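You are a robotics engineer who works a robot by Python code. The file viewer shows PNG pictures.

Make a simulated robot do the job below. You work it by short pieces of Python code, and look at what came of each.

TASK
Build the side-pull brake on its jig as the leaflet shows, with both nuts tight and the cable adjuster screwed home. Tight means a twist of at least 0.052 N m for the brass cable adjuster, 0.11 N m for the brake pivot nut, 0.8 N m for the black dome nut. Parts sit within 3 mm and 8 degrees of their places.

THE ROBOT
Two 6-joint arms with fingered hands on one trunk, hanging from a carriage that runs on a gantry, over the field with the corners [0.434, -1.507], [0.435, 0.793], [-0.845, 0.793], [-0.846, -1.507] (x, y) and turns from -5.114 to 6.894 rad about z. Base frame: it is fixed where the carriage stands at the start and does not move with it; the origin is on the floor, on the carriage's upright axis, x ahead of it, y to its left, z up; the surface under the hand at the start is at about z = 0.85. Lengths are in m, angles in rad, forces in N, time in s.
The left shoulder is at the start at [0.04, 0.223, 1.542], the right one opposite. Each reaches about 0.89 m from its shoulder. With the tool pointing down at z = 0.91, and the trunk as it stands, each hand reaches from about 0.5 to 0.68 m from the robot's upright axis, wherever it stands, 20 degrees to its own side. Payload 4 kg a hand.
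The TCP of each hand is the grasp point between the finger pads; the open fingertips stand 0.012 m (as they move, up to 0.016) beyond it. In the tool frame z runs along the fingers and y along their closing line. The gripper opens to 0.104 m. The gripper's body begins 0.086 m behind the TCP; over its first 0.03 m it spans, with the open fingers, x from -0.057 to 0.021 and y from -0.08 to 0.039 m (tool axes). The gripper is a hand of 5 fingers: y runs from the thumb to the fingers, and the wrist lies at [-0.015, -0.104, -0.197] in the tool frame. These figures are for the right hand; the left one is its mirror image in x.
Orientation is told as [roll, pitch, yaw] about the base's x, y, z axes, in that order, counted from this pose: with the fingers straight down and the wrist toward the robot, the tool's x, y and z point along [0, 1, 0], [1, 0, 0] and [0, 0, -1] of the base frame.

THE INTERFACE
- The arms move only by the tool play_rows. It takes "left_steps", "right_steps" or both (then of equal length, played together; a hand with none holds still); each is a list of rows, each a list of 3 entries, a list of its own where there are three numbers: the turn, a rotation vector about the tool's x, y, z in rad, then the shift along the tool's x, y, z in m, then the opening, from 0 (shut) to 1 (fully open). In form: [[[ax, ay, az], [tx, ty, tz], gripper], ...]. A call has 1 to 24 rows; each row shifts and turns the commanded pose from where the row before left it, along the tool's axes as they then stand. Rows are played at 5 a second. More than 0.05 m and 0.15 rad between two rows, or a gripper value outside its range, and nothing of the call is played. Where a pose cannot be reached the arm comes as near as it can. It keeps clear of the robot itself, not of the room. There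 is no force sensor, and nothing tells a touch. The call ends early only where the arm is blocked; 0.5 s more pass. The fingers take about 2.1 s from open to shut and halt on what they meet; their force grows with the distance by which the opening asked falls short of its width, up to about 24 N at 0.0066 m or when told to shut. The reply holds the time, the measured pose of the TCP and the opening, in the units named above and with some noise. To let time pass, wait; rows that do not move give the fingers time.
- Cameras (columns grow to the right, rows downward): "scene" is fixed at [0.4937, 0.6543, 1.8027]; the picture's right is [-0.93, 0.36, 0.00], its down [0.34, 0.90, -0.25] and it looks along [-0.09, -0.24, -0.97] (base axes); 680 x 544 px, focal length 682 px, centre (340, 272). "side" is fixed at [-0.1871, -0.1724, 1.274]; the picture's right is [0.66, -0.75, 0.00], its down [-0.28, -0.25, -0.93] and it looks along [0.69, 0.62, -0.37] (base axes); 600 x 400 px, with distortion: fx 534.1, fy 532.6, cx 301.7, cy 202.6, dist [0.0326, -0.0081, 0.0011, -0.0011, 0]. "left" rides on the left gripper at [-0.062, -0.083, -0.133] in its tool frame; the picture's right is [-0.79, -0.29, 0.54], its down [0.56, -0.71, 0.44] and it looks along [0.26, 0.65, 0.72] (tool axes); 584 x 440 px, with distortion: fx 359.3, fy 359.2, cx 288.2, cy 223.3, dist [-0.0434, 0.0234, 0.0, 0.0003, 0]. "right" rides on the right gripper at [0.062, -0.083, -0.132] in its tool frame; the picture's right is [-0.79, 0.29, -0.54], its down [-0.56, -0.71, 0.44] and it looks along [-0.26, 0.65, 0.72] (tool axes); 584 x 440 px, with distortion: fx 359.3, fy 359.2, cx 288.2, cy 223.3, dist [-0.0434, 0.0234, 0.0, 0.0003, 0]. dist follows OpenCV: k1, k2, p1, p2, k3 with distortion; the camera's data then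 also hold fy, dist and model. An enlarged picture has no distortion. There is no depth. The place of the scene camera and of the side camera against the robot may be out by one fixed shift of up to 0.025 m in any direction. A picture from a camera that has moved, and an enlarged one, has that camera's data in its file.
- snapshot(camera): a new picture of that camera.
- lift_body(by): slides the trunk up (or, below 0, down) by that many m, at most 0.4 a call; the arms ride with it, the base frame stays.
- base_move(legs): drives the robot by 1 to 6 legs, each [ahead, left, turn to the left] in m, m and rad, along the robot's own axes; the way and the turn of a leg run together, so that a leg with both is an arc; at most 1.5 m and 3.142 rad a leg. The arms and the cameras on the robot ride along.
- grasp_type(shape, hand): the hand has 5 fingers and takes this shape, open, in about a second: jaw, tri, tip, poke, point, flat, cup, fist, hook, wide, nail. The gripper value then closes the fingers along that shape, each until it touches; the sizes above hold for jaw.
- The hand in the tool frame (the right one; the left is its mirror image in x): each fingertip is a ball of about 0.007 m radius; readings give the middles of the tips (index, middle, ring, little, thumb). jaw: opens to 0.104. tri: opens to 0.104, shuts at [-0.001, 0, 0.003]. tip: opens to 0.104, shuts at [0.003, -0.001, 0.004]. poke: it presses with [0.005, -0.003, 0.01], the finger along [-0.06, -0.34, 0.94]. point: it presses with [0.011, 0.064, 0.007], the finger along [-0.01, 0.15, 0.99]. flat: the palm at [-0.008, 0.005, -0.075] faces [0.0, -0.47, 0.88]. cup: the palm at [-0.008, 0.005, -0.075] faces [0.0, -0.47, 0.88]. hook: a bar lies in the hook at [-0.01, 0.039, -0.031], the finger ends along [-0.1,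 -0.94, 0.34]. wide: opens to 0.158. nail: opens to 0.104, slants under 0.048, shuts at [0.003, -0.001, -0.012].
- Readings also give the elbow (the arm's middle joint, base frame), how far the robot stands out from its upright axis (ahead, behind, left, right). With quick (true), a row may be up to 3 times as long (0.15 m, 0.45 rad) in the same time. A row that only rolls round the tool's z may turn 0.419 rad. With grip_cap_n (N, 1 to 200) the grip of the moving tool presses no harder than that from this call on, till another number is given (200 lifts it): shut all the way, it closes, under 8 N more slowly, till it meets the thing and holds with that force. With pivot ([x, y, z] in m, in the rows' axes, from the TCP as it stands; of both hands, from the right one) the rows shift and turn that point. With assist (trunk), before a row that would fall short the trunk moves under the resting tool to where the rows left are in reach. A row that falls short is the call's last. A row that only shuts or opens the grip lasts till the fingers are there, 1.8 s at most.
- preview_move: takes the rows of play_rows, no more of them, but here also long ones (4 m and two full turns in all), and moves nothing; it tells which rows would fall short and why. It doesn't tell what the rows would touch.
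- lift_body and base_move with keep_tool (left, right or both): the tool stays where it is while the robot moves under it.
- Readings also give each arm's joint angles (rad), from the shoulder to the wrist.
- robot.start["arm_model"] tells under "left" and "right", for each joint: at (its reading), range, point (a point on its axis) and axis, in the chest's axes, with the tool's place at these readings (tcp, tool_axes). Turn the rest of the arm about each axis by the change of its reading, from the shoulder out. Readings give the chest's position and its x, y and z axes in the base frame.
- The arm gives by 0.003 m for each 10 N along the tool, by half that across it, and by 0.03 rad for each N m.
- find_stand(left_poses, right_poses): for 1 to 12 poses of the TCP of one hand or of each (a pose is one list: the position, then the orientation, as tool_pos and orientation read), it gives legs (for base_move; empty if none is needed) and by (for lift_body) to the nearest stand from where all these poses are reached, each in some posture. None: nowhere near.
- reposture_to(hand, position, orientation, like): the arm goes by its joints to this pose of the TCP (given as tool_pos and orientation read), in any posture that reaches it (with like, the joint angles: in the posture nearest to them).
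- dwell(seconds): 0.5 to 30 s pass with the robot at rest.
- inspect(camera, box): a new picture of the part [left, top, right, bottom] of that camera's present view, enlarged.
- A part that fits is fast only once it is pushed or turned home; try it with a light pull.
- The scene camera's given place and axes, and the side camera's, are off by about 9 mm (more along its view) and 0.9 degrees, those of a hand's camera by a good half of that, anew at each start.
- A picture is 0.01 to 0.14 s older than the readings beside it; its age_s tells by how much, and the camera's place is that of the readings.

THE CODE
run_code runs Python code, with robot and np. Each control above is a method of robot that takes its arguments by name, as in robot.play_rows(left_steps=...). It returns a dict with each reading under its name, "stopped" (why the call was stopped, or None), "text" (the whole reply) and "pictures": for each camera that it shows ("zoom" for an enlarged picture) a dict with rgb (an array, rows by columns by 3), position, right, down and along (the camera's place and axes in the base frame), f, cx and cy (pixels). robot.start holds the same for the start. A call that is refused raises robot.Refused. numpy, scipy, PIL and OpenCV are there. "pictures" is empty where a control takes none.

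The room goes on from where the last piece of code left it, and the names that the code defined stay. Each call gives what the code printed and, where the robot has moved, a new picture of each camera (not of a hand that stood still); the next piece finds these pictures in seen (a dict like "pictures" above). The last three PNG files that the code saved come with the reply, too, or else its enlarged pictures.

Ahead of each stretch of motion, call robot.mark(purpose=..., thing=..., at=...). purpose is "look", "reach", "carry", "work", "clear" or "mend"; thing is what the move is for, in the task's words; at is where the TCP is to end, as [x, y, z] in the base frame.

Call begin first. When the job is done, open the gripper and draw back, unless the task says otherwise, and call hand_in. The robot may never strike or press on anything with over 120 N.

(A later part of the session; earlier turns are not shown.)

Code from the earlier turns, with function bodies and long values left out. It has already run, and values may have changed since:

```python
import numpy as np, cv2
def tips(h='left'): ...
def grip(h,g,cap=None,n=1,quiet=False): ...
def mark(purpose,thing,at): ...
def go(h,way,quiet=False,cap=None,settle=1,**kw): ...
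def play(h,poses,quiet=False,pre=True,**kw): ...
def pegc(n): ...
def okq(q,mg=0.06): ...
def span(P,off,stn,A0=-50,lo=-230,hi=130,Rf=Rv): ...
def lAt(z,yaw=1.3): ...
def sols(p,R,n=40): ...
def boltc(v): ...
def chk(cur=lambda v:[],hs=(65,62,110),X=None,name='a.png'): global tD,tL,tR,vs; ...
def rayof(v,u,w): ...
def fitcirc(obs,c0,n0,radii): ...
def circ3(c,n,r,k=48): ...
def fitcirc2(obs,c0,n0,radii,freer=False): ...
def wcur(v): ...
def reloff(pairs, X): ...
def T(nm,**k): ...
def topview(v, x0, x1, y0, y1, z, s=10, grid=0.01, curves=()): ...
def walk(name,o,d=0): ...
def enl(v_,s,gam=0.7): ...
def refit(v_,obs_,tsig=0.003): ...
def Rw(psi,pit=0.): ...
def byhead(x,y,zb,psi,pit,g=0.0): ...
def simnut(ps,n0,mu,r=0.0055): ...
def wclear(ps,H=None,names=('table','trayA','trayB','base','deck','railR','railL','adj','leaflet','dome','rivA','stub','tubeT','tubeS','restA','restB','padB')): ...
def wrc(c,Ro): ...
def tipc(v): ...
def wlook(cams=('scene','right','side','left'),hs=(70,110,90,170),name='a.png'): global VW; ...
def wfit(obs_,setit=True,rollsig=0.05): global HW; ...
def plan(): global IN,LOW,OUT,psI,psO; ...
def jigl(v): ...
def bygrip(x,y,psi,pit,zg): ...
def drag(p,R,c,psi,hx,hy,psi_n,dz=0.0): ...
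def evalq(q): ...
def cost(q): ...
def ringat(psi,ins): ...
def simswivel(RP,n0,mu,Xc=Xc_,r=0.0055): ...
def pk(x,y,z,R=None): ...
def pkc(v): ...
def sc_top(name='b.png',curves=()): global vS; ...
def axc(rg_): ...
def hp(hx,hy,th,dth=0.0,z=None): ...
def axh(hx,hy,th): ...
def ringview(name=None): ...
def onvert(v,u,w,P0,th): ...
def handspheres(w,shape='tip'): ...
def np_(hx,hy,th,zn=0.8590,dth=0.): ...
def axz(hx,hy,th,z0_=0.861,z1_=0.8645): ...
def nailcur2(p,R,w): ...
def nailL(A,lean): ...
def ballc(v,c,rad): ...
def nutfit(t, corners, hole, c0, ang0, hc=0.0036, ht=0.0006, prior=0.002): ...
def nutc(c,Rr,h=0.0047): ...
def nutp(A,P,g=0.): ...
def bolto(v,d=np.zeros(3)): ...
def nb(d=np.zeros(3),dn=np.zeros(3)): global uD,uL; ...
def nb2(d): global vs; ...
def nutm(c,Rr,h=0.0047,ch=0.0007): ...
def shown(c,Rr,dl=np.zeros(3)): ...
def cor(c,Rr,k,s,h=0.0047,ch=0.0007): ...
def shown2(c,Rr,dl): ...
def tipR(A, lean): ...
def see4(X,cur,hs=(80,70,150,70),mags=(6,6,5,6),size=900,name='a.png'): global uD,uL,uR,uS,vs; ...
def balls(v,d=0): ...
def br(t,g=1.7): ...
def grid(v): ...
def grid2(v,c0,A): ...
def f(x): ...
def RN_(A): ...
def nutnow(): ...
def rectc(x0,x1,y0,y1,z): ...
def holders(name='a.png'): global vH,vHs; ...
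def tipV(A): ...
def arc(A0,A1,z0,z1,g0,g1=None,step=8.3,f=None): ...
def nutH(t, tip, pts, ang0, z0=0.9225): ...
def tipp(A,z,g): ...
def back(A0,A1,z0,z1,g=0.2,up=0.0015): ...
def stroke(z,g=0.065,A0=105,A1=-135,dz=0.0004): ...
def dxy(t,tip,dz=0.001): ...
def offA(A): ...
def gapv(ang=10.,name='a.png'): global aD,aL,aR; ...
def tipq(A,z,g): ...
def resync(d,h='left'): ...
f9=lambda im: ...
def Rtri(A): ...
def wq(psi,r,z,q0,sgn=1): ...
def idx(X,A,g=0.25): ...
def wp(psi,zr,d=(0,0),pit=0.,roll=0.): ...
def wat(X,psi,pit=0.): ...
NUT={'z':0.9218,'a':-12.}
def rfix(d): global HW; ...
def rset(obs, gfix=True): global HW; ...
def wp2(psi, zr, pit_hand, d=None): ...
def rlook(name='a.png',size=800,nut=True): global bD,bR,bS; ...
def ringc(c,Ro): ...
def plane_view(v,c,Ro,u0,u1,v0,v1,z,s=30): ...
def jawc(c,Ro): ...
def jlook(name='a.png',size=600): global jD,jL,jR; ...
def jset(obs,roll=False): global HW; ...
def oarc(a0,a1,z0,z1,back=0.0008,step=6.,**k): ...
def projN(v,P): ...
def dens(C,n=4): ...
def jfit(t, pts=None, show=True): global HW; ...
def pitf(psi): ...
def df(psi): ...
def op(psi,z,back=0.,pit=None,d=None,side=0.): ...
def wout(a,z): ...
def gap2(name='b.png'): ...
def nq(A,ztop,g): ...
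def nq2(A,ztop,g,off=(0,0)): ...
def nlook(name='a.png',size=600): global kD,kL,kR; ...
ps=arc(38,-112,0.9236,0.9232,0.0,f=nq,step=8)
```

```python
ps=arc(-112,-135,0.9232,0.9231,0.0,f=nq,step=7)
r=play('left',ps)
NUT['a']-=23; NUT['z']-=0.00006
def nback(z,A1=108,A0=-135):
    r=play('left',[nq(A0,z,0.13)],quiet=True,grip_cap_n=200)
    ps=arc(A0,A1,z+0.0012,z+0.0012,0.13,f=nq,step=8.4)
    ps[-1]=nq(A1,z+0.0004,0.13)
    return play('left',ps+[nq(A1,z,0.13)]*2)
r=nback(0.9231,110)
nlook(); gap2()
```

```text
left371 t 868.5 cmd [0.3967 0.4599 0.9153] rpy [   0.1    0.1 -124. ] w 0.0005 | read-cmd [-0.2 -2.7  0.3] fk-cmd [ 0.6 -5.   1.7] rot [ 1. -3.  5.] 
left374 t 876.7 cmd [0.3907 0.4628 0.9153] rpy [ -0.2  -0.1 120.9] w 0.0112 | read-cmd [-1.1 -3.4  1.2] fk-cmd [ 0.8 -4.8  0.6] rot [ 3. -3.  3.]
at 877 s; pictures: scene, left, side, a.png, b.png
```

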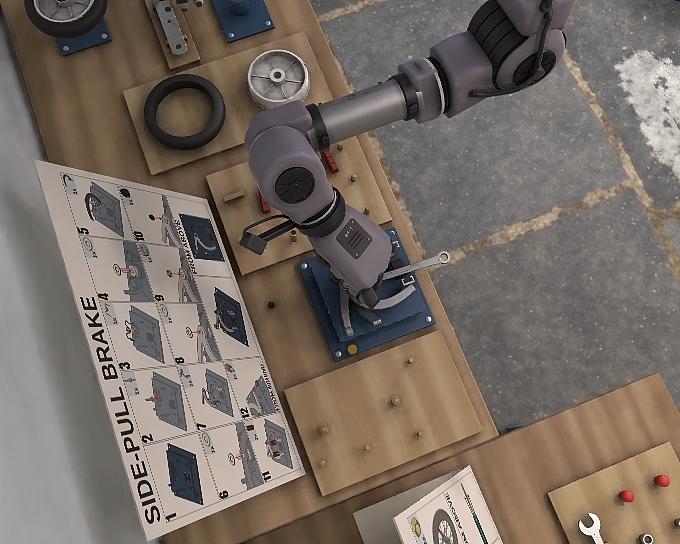

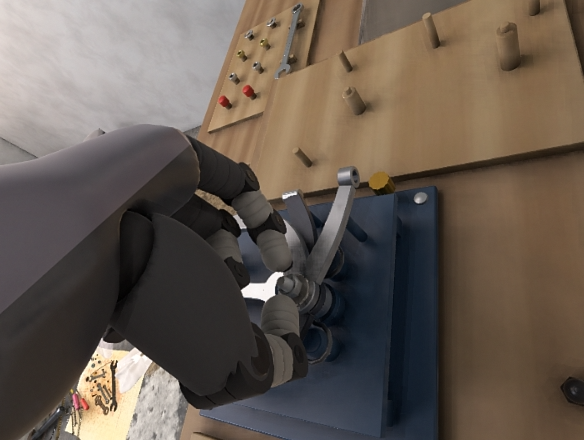

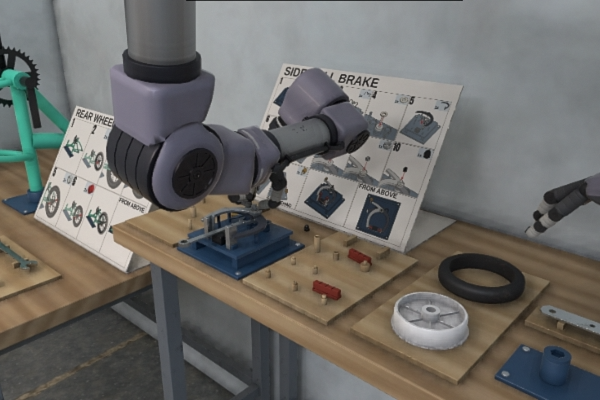

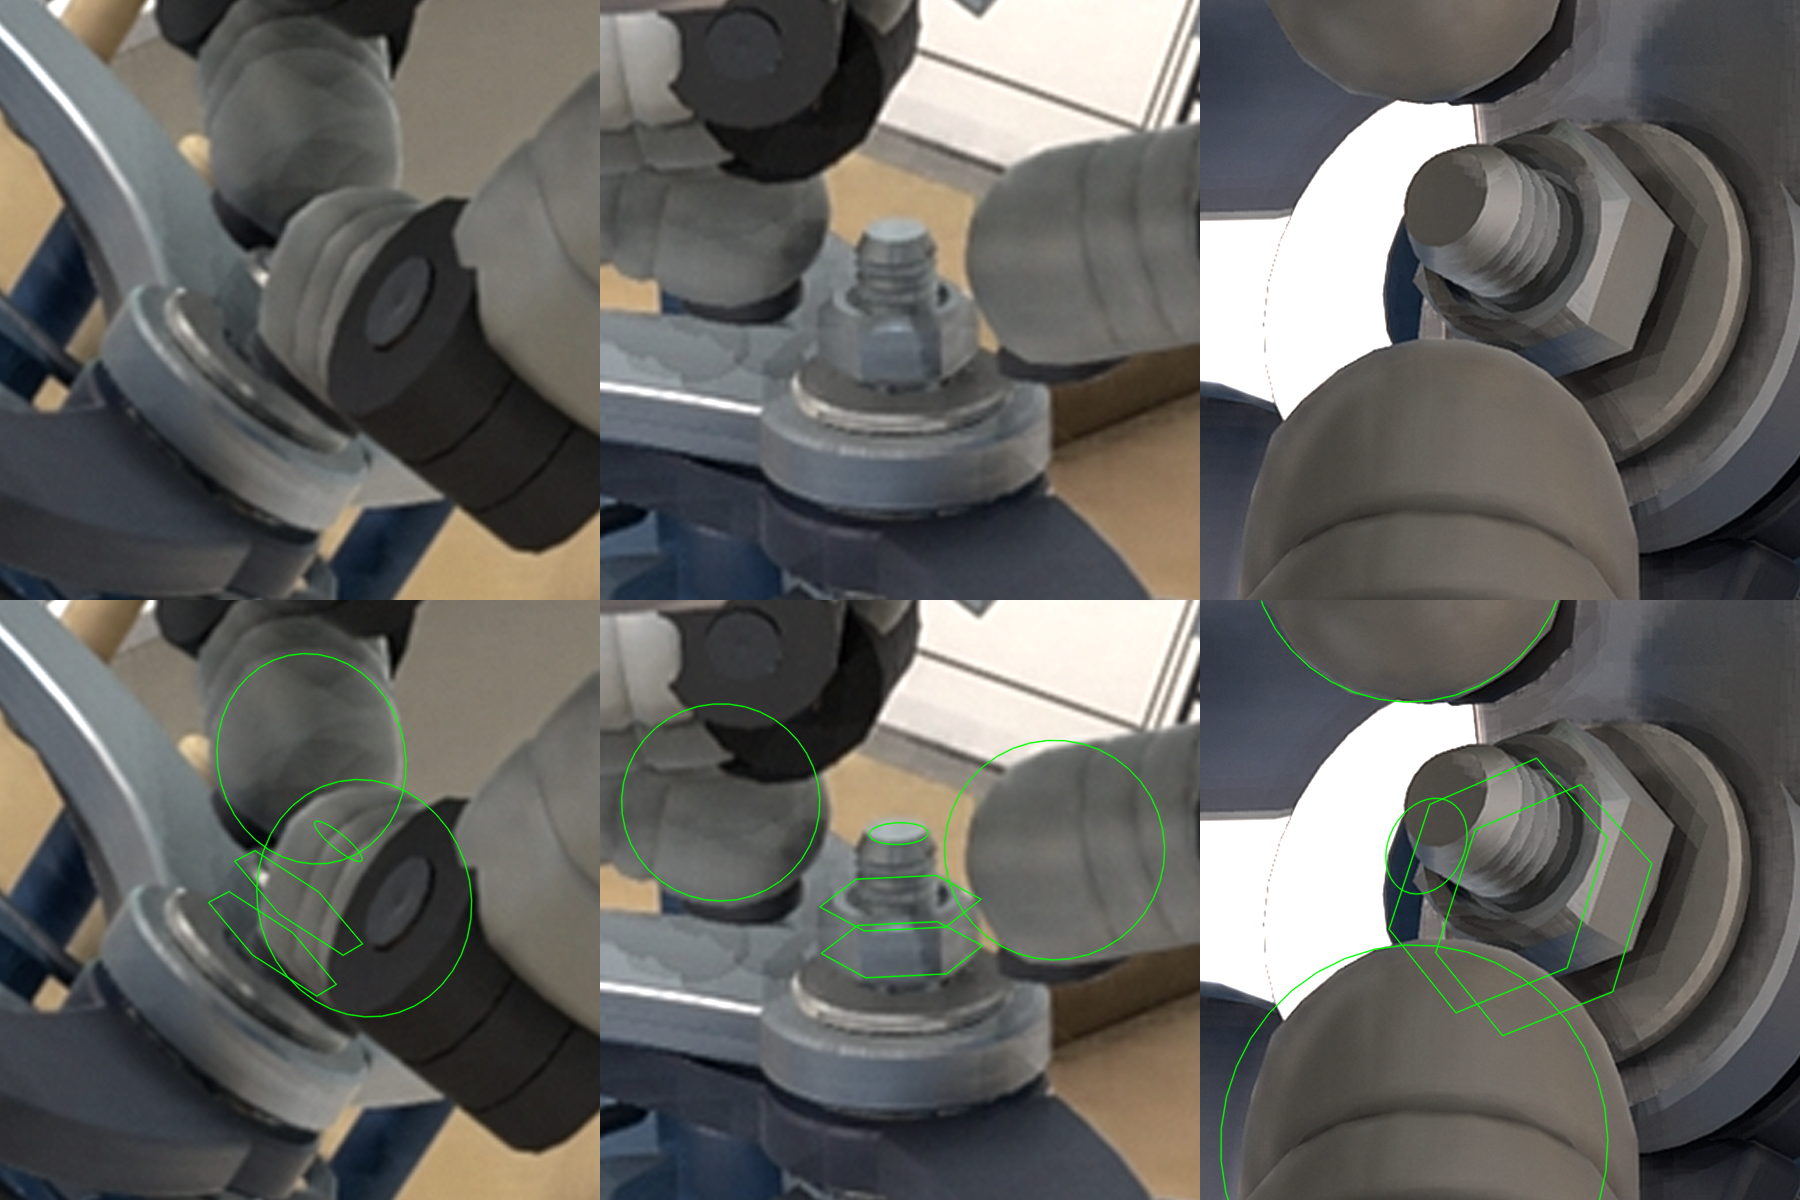

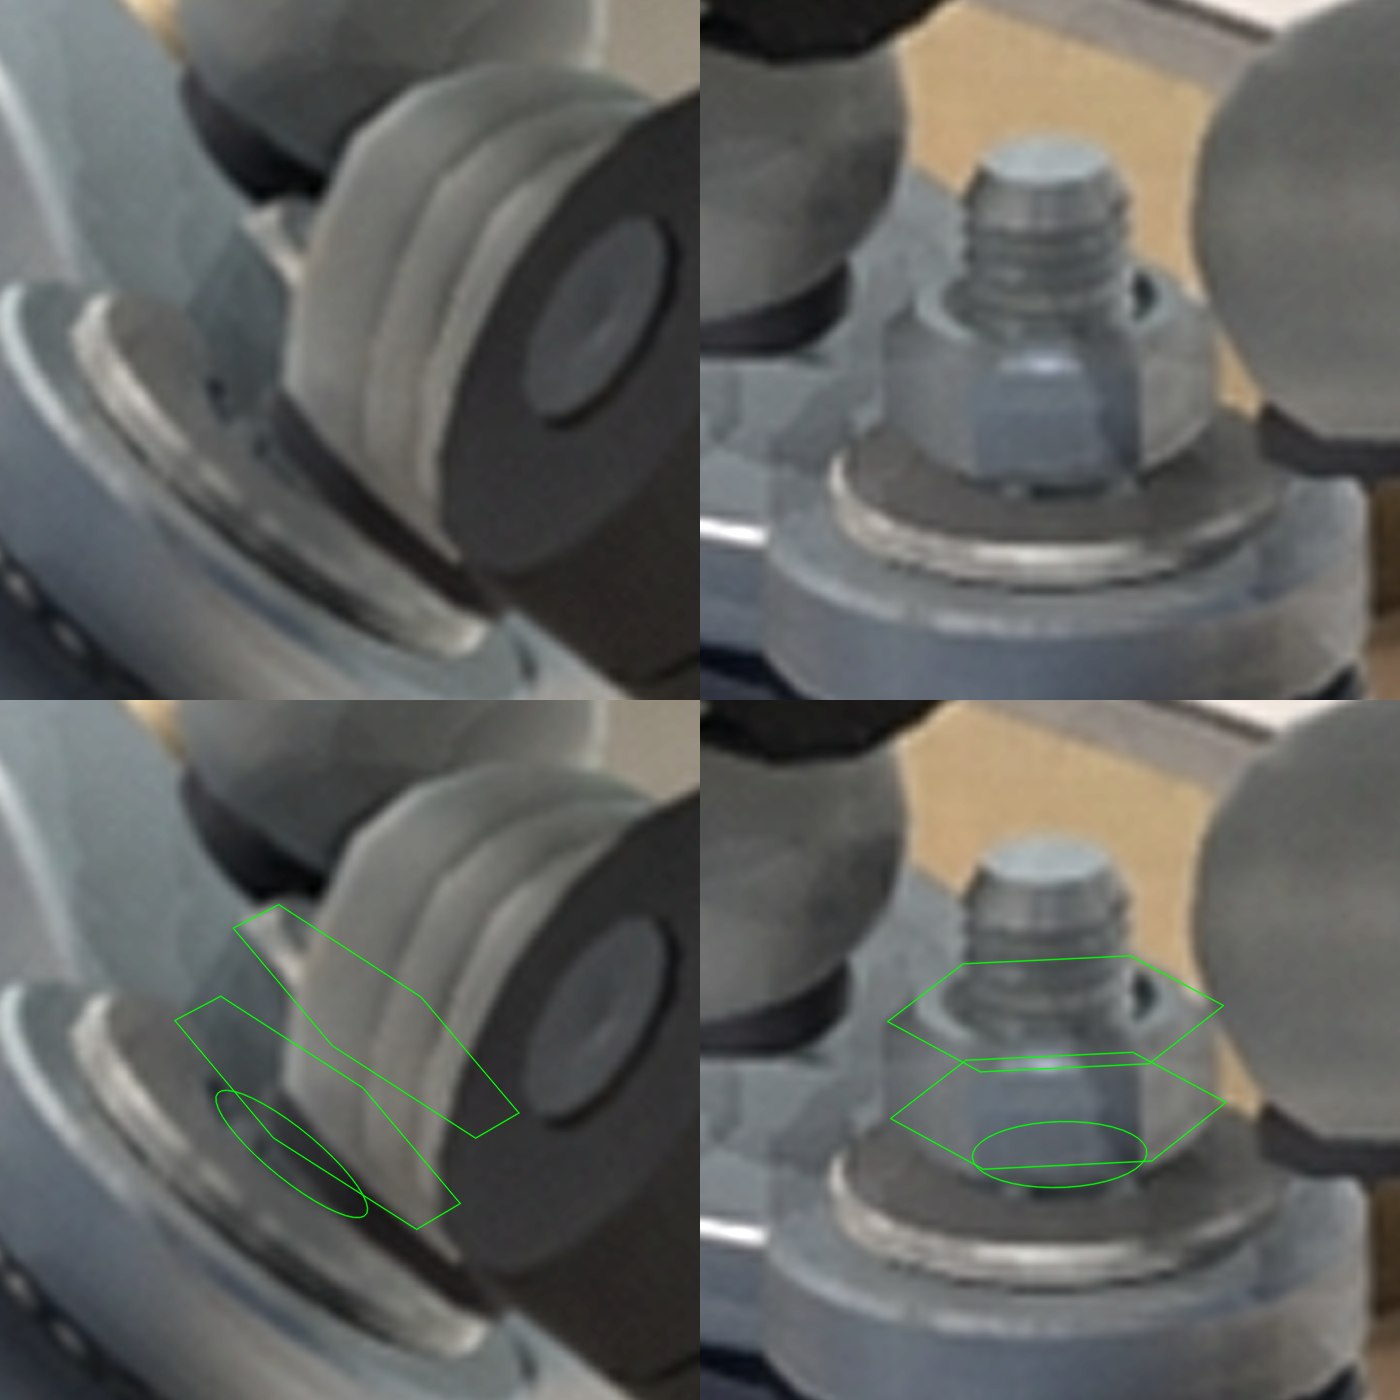

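```python
NUT['z']=0.9203; NUT['a']=22.
OFN=np.array([-0.0004,0.0023,0.])
r=play('left',[nq(111,0.9229,0.13)]*2,quiet=True)
r=grip('left',0.0,cap=10)
O0=OFN.copy(); O1=np.array([-0.0004,0.0014,0.])
def nqb(A,z,g):
    global OFN
    t=np.clip((111-A)/80,0,1); OFN=O0+(O1-O0)*t; return nq(A,z,g)
ps=arc(111,-105,0.9229,0.9223,0.0,f=nqb,step=8)
r=play('left',ps+[ps[-1]])
NUT['a']-=212; NUT['z']-=0.00059
print(tips('left')[[0,4]].round(4)); nlook()
```

```text
left376 t 878.3 cmd [0.3908 0.4643 0.9151] rpy [ -0.2   0.1 121.9] w 0.0034 | read-cmd [ 1.7 -2.8  1.3] fk-cmd [ 1.3 -4.8  1.8] rot [-0. -4.  3.] 
left378 t 884.9 cmd [0.3982 0.462  0.9145] rpy [  0.2  -0.1 -93.9] w 0.0016 | read-cmd [ 0.5 -2.4  2.4] fk-cmd [ 1.3 -4.6  2.8] rot [-2. -4.  6.] 
[[-0.0064  0.0059 -0.0121]
 [ 0.0006 -0.008  -0.0129]]
at 885 s; pictures: scene, left, side, a.png
```

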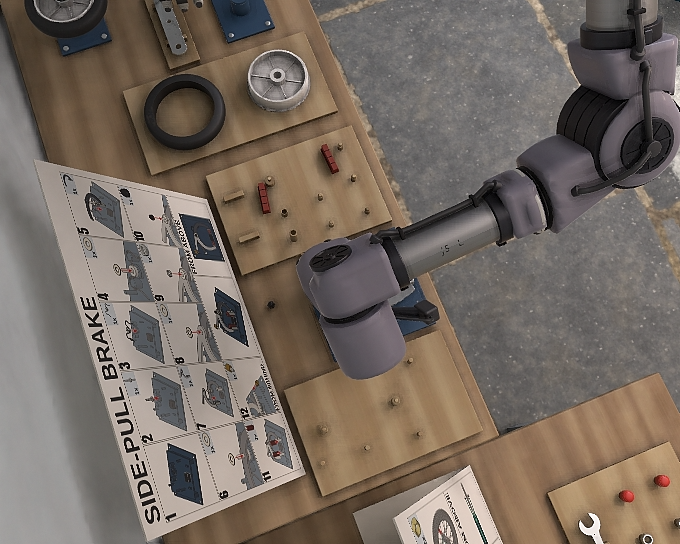

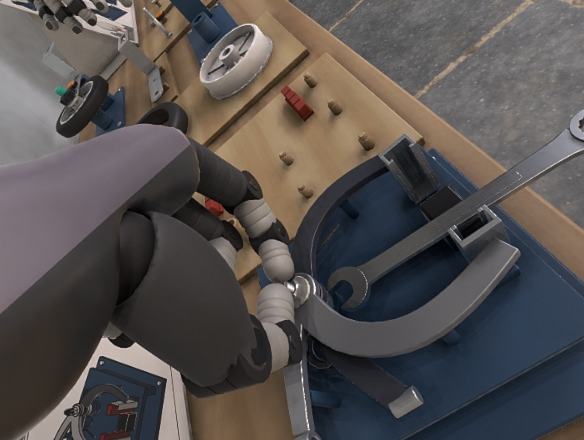

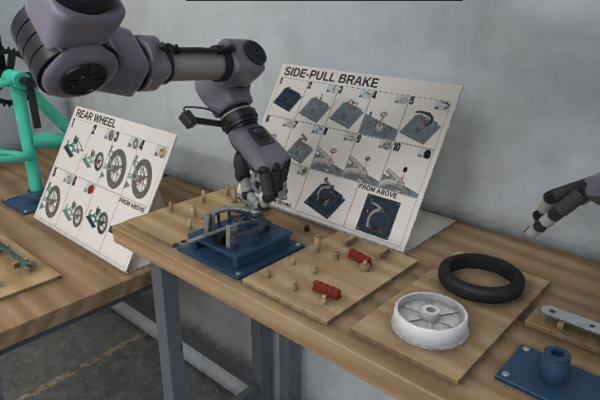

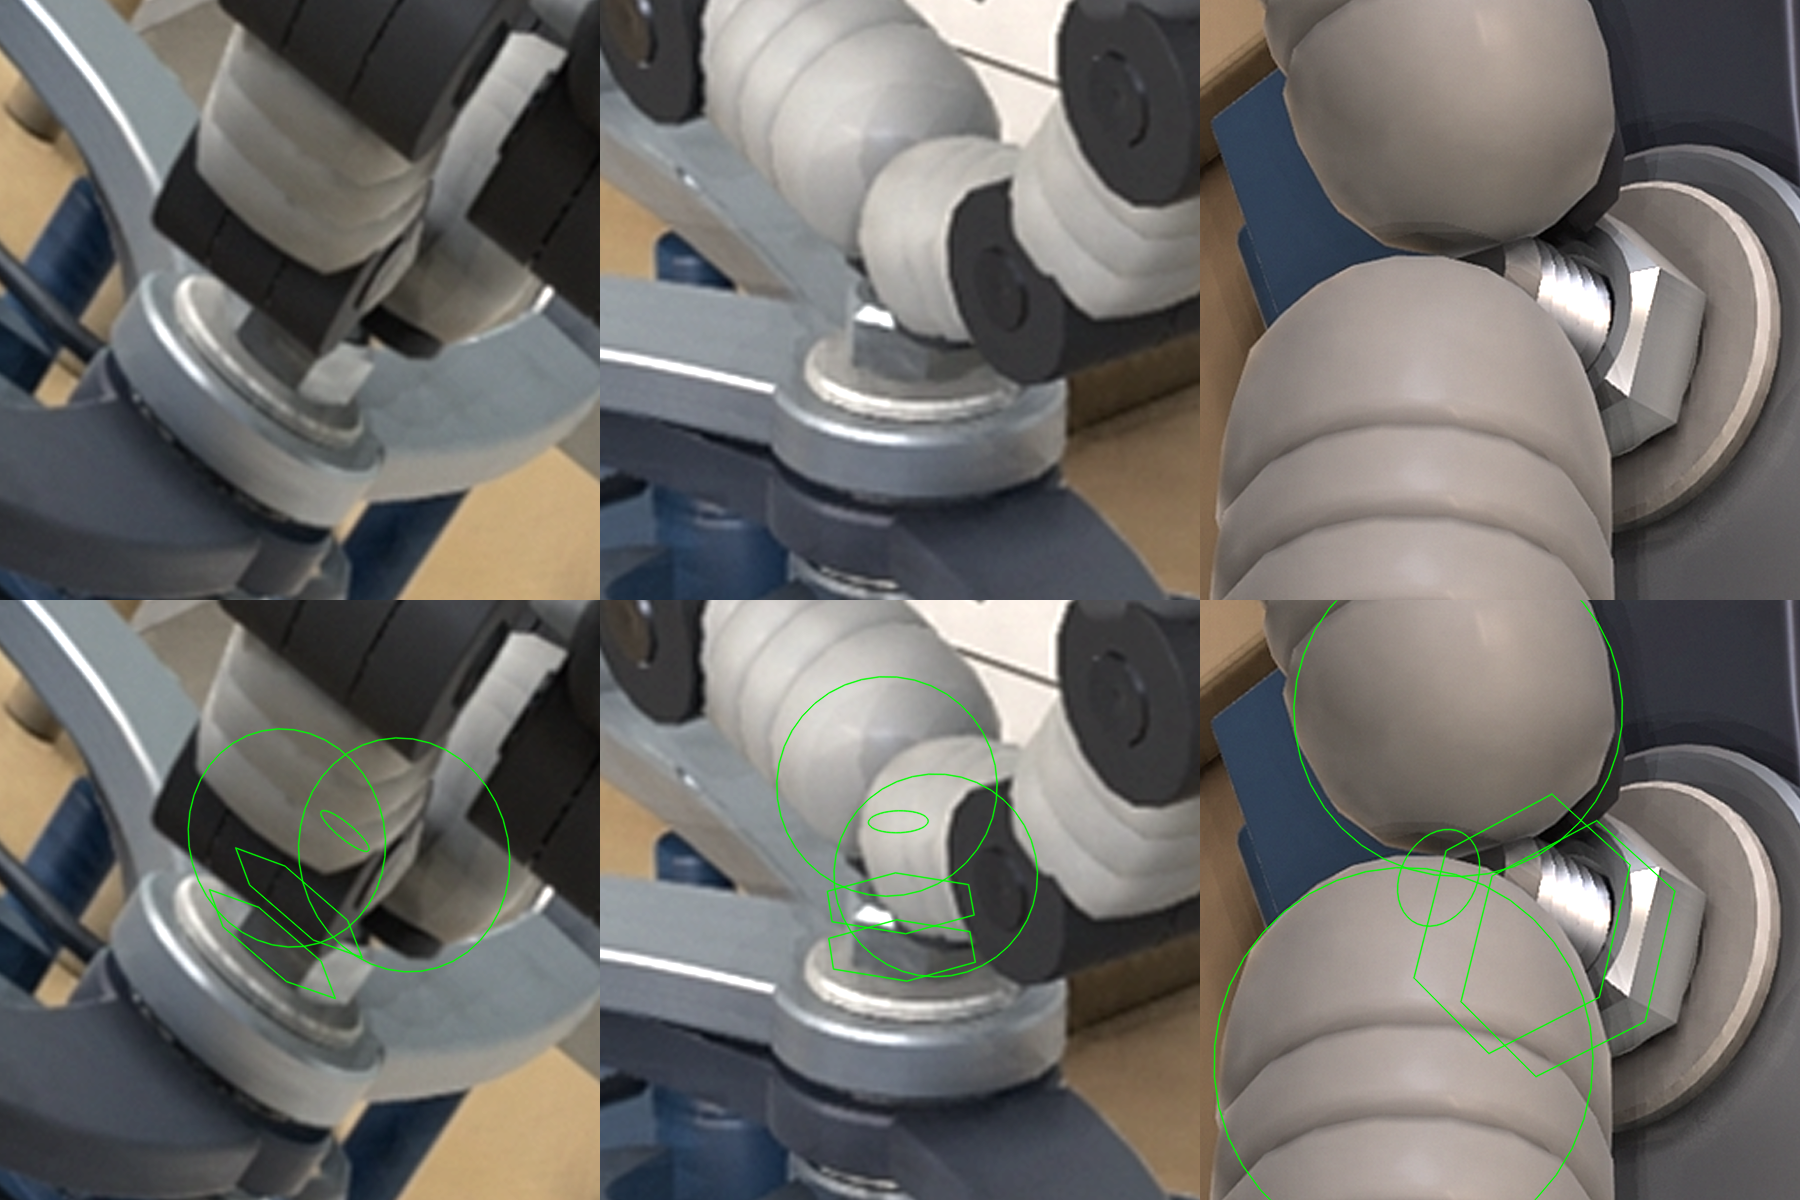

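```python
r=play('left',[nq(-105,0.9232,0.13)],grip_cap_n=200)
ps=arc(-105,-45,0.9235,0.924,0.13,f=nq,step=8.4)
r=play('left',ps+[ps[-1]])
nlook(); gap2(); holders('c.png')
```

```text
left379 t 886.4 cmd [0.3982 0.462  0.9154] rpy [  0.2  -0.1 -93.9] w 0.0135 | read-cmd [ 1.  -2.9  0.9] fk-cmd [ 1.2 -4.9  1.3] rot [-2. -4.  6.] 
left380 t 888.6 cmd [0.3981 0.466  0.9162] rpy [ -0.2   0.2 -34.1] w 0.0128 | read-cmd [ 0.4 -3.4  0.5] fk-cmd [ 1.6 -5.3  2.7] rot [-1.  4.  3.]
at 889 s; pictures: scene, left, side, a.png, b.png, c.png
```

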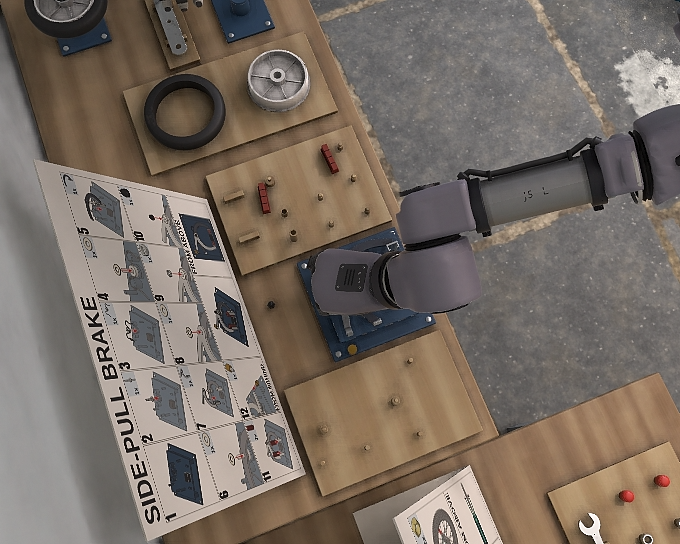

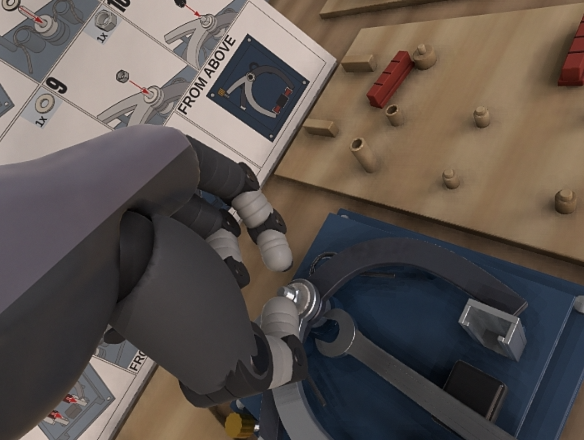

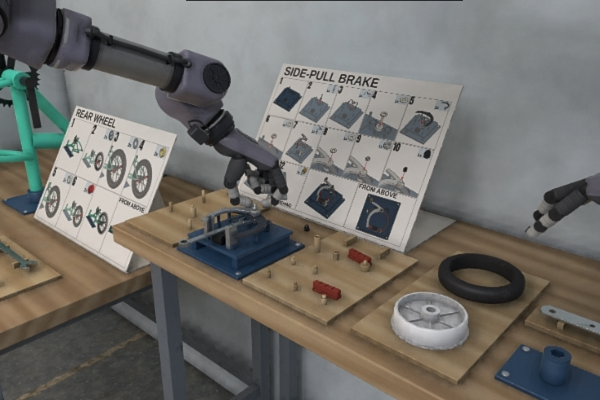

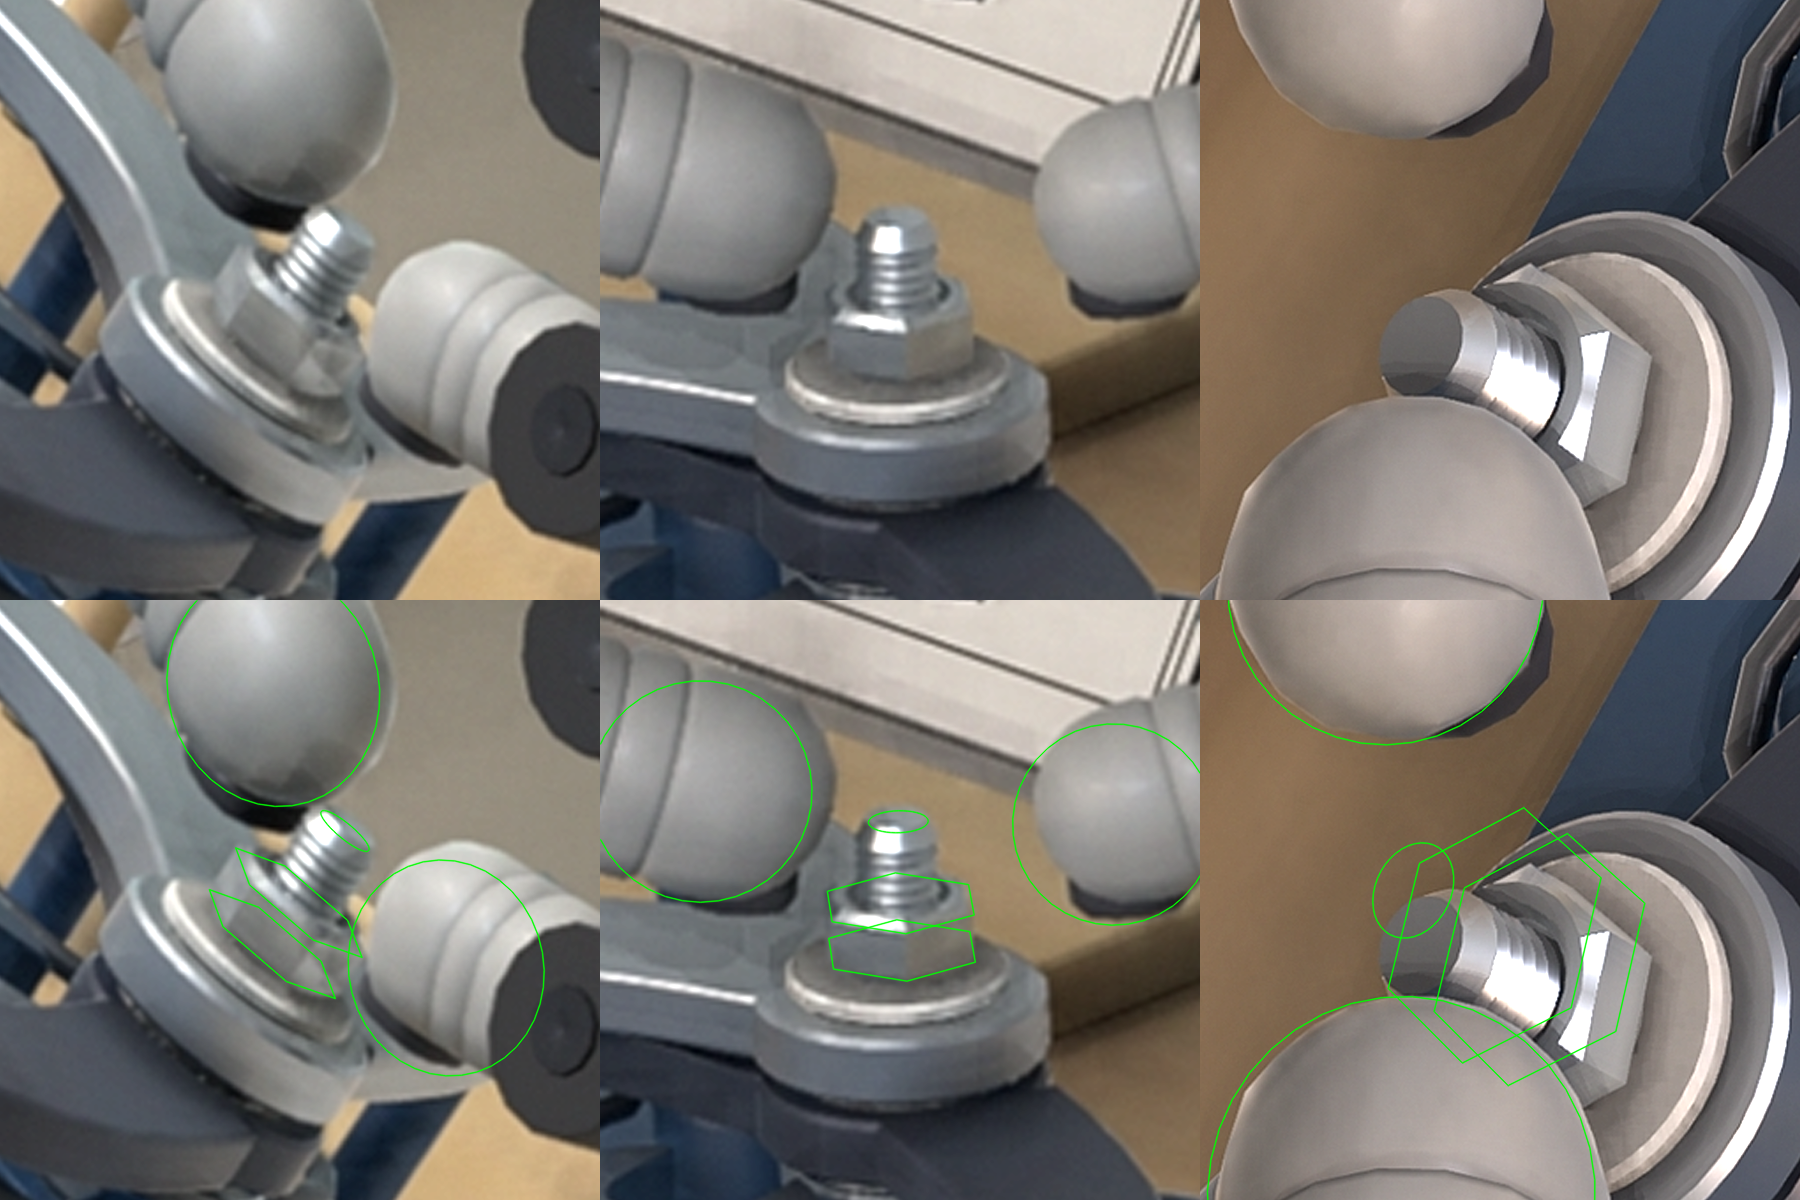

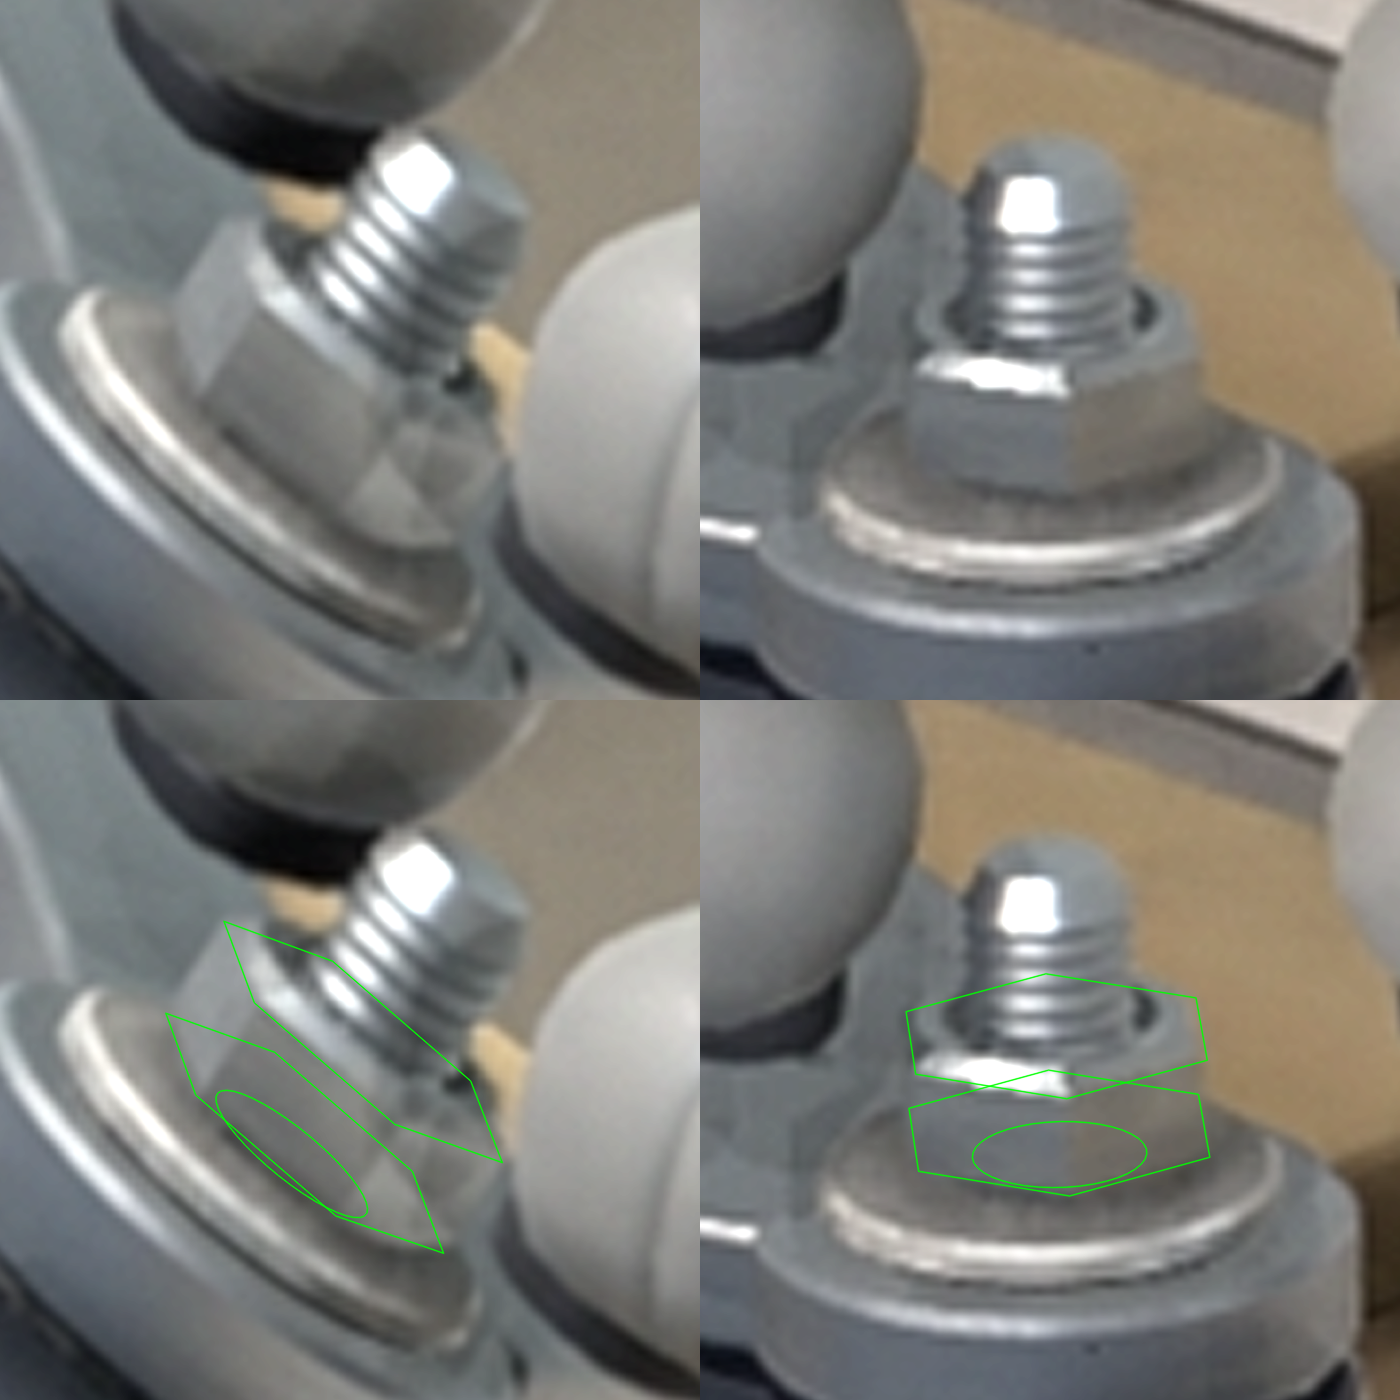

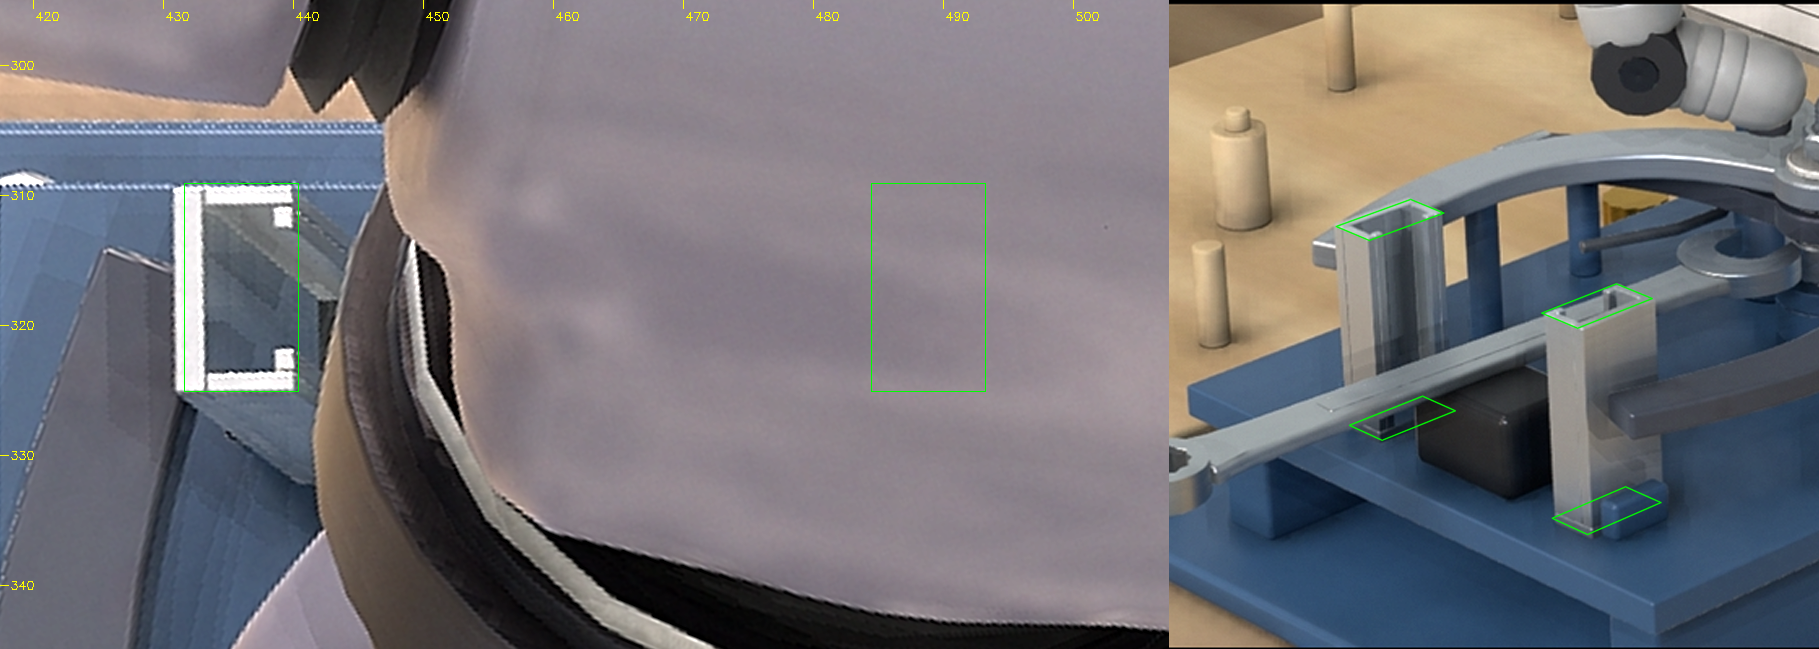

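```python
resync([0.0015,-0.0029,0.0012]); OFN=np.zeros(3)
NUT['z']=0.9197; NUT['a']=-10.
ps=arc(-45,20,0.9238,0.9228,0.13,f=nq,step=8.4)
r=play('left',ps+[nq(20,0.9221,0.13)]*2)
nlook()
```

```text
left381 t 890.8 cmd [0.3947 0.4664 0.9143] rpy [-0.5 -0.2 31.1] w 0.0128 | read-cmd [-1.3 -0.2 -0.4] fk-cmd [-0.5 -1.9 -0.2] rot [-5. -7.  6.]
at 891 s; pictures: scene, left, side, a.png
```

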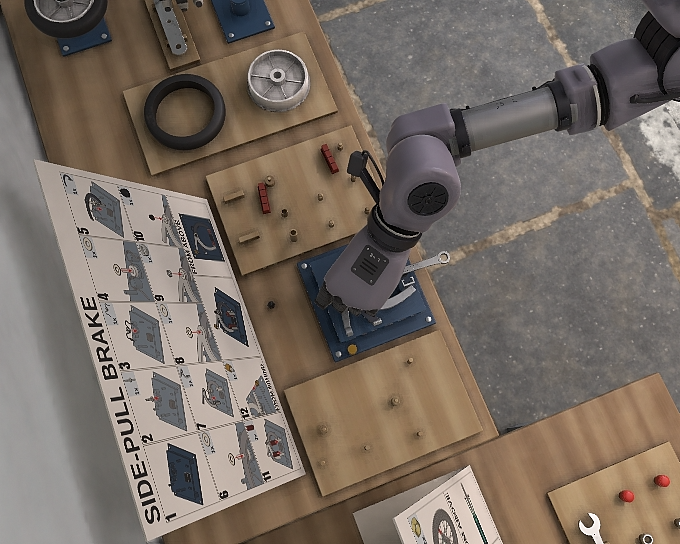

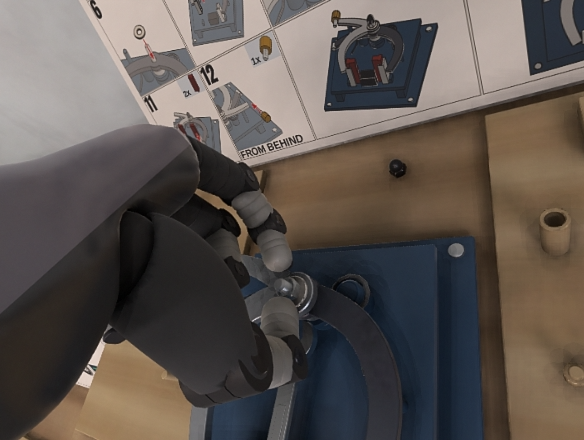

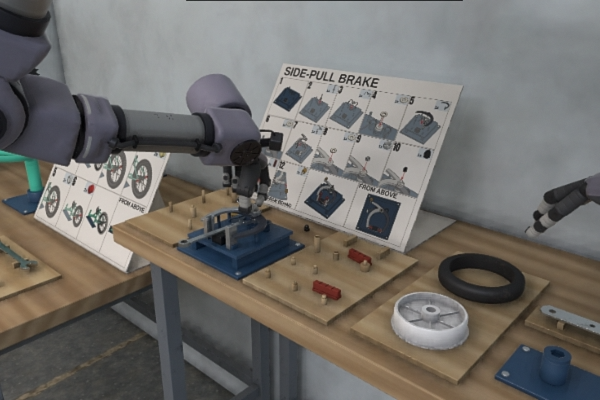

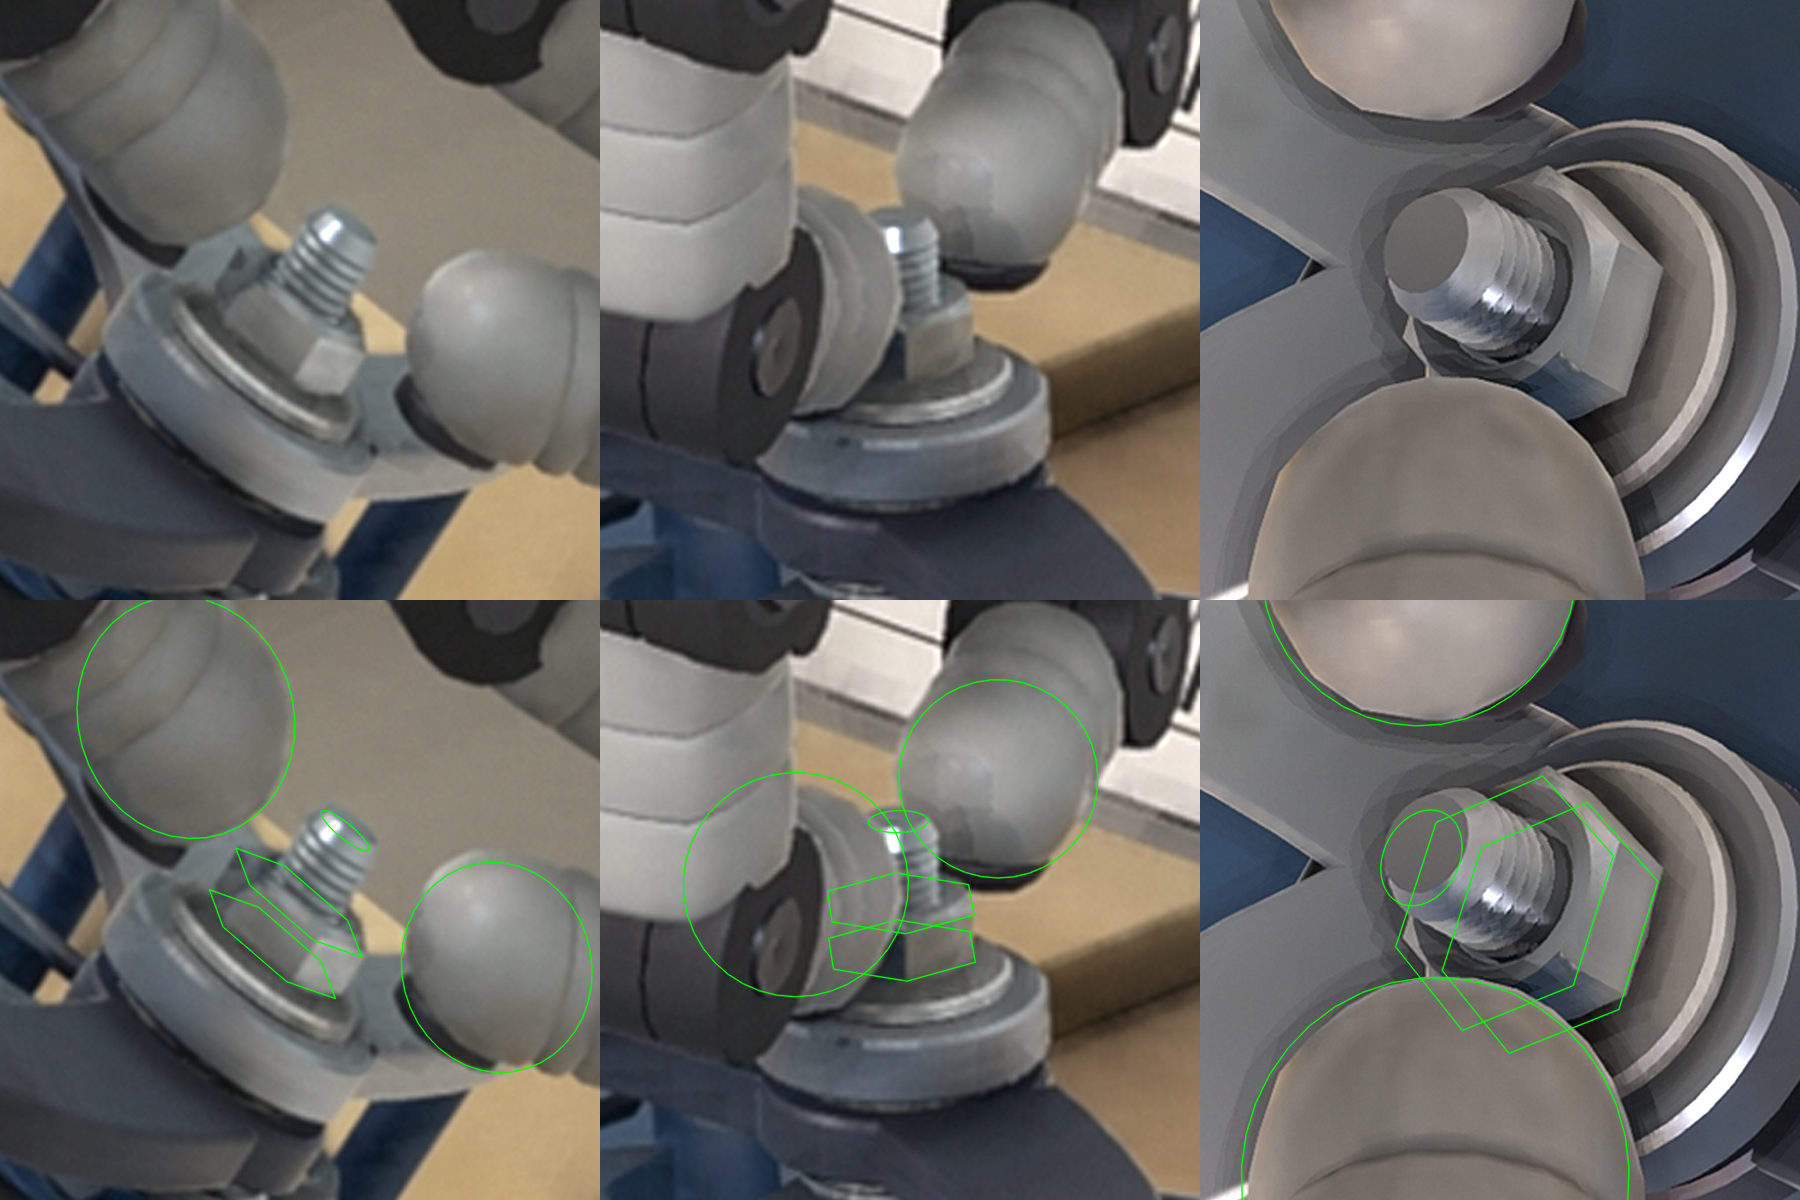

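```python
OFN=np.array([0.0004,0.0001,0.])
r=play('left',[nq(20,0.9217,0.13)],quiet=True)
r=grip('left',0.0,cap=10)
ps=arc(20,-65,0.9217,0.9215,0.0,f=nq,step=6)
r=play('left',ps+[ps[-1]])
NUT['a']-=82; NUT['z']-=0.00022
print(tips('left')[[0,4]].round(4)); nlook()
```

```text
left383 t 892.2 cmd [0.3951 0.4665 0.9139] rpy [-0.3 -0.1 31.1] w 0.0027 | read-cmd [-0.8 -0.8  0.4] fk-cmd [-0.1 -2.   1.8] rot [-5. -4.  5.] 
left384 t 895.8 cmd [0.3994 0.4634 0.9137] rpy [  0.1  -0.2 -54.1] w 0.002 | read-cmd [-1.1  0.   2.2] fk-cmd [-0.2 -2.   2.3] rot [-2. -3.  3.] 
[[-0.0054  0.0056 -0.0132]
 [ 0.0009 -0.0109 -0.0127]]
at 896 s; pictures: scene, left, side, a.png
```

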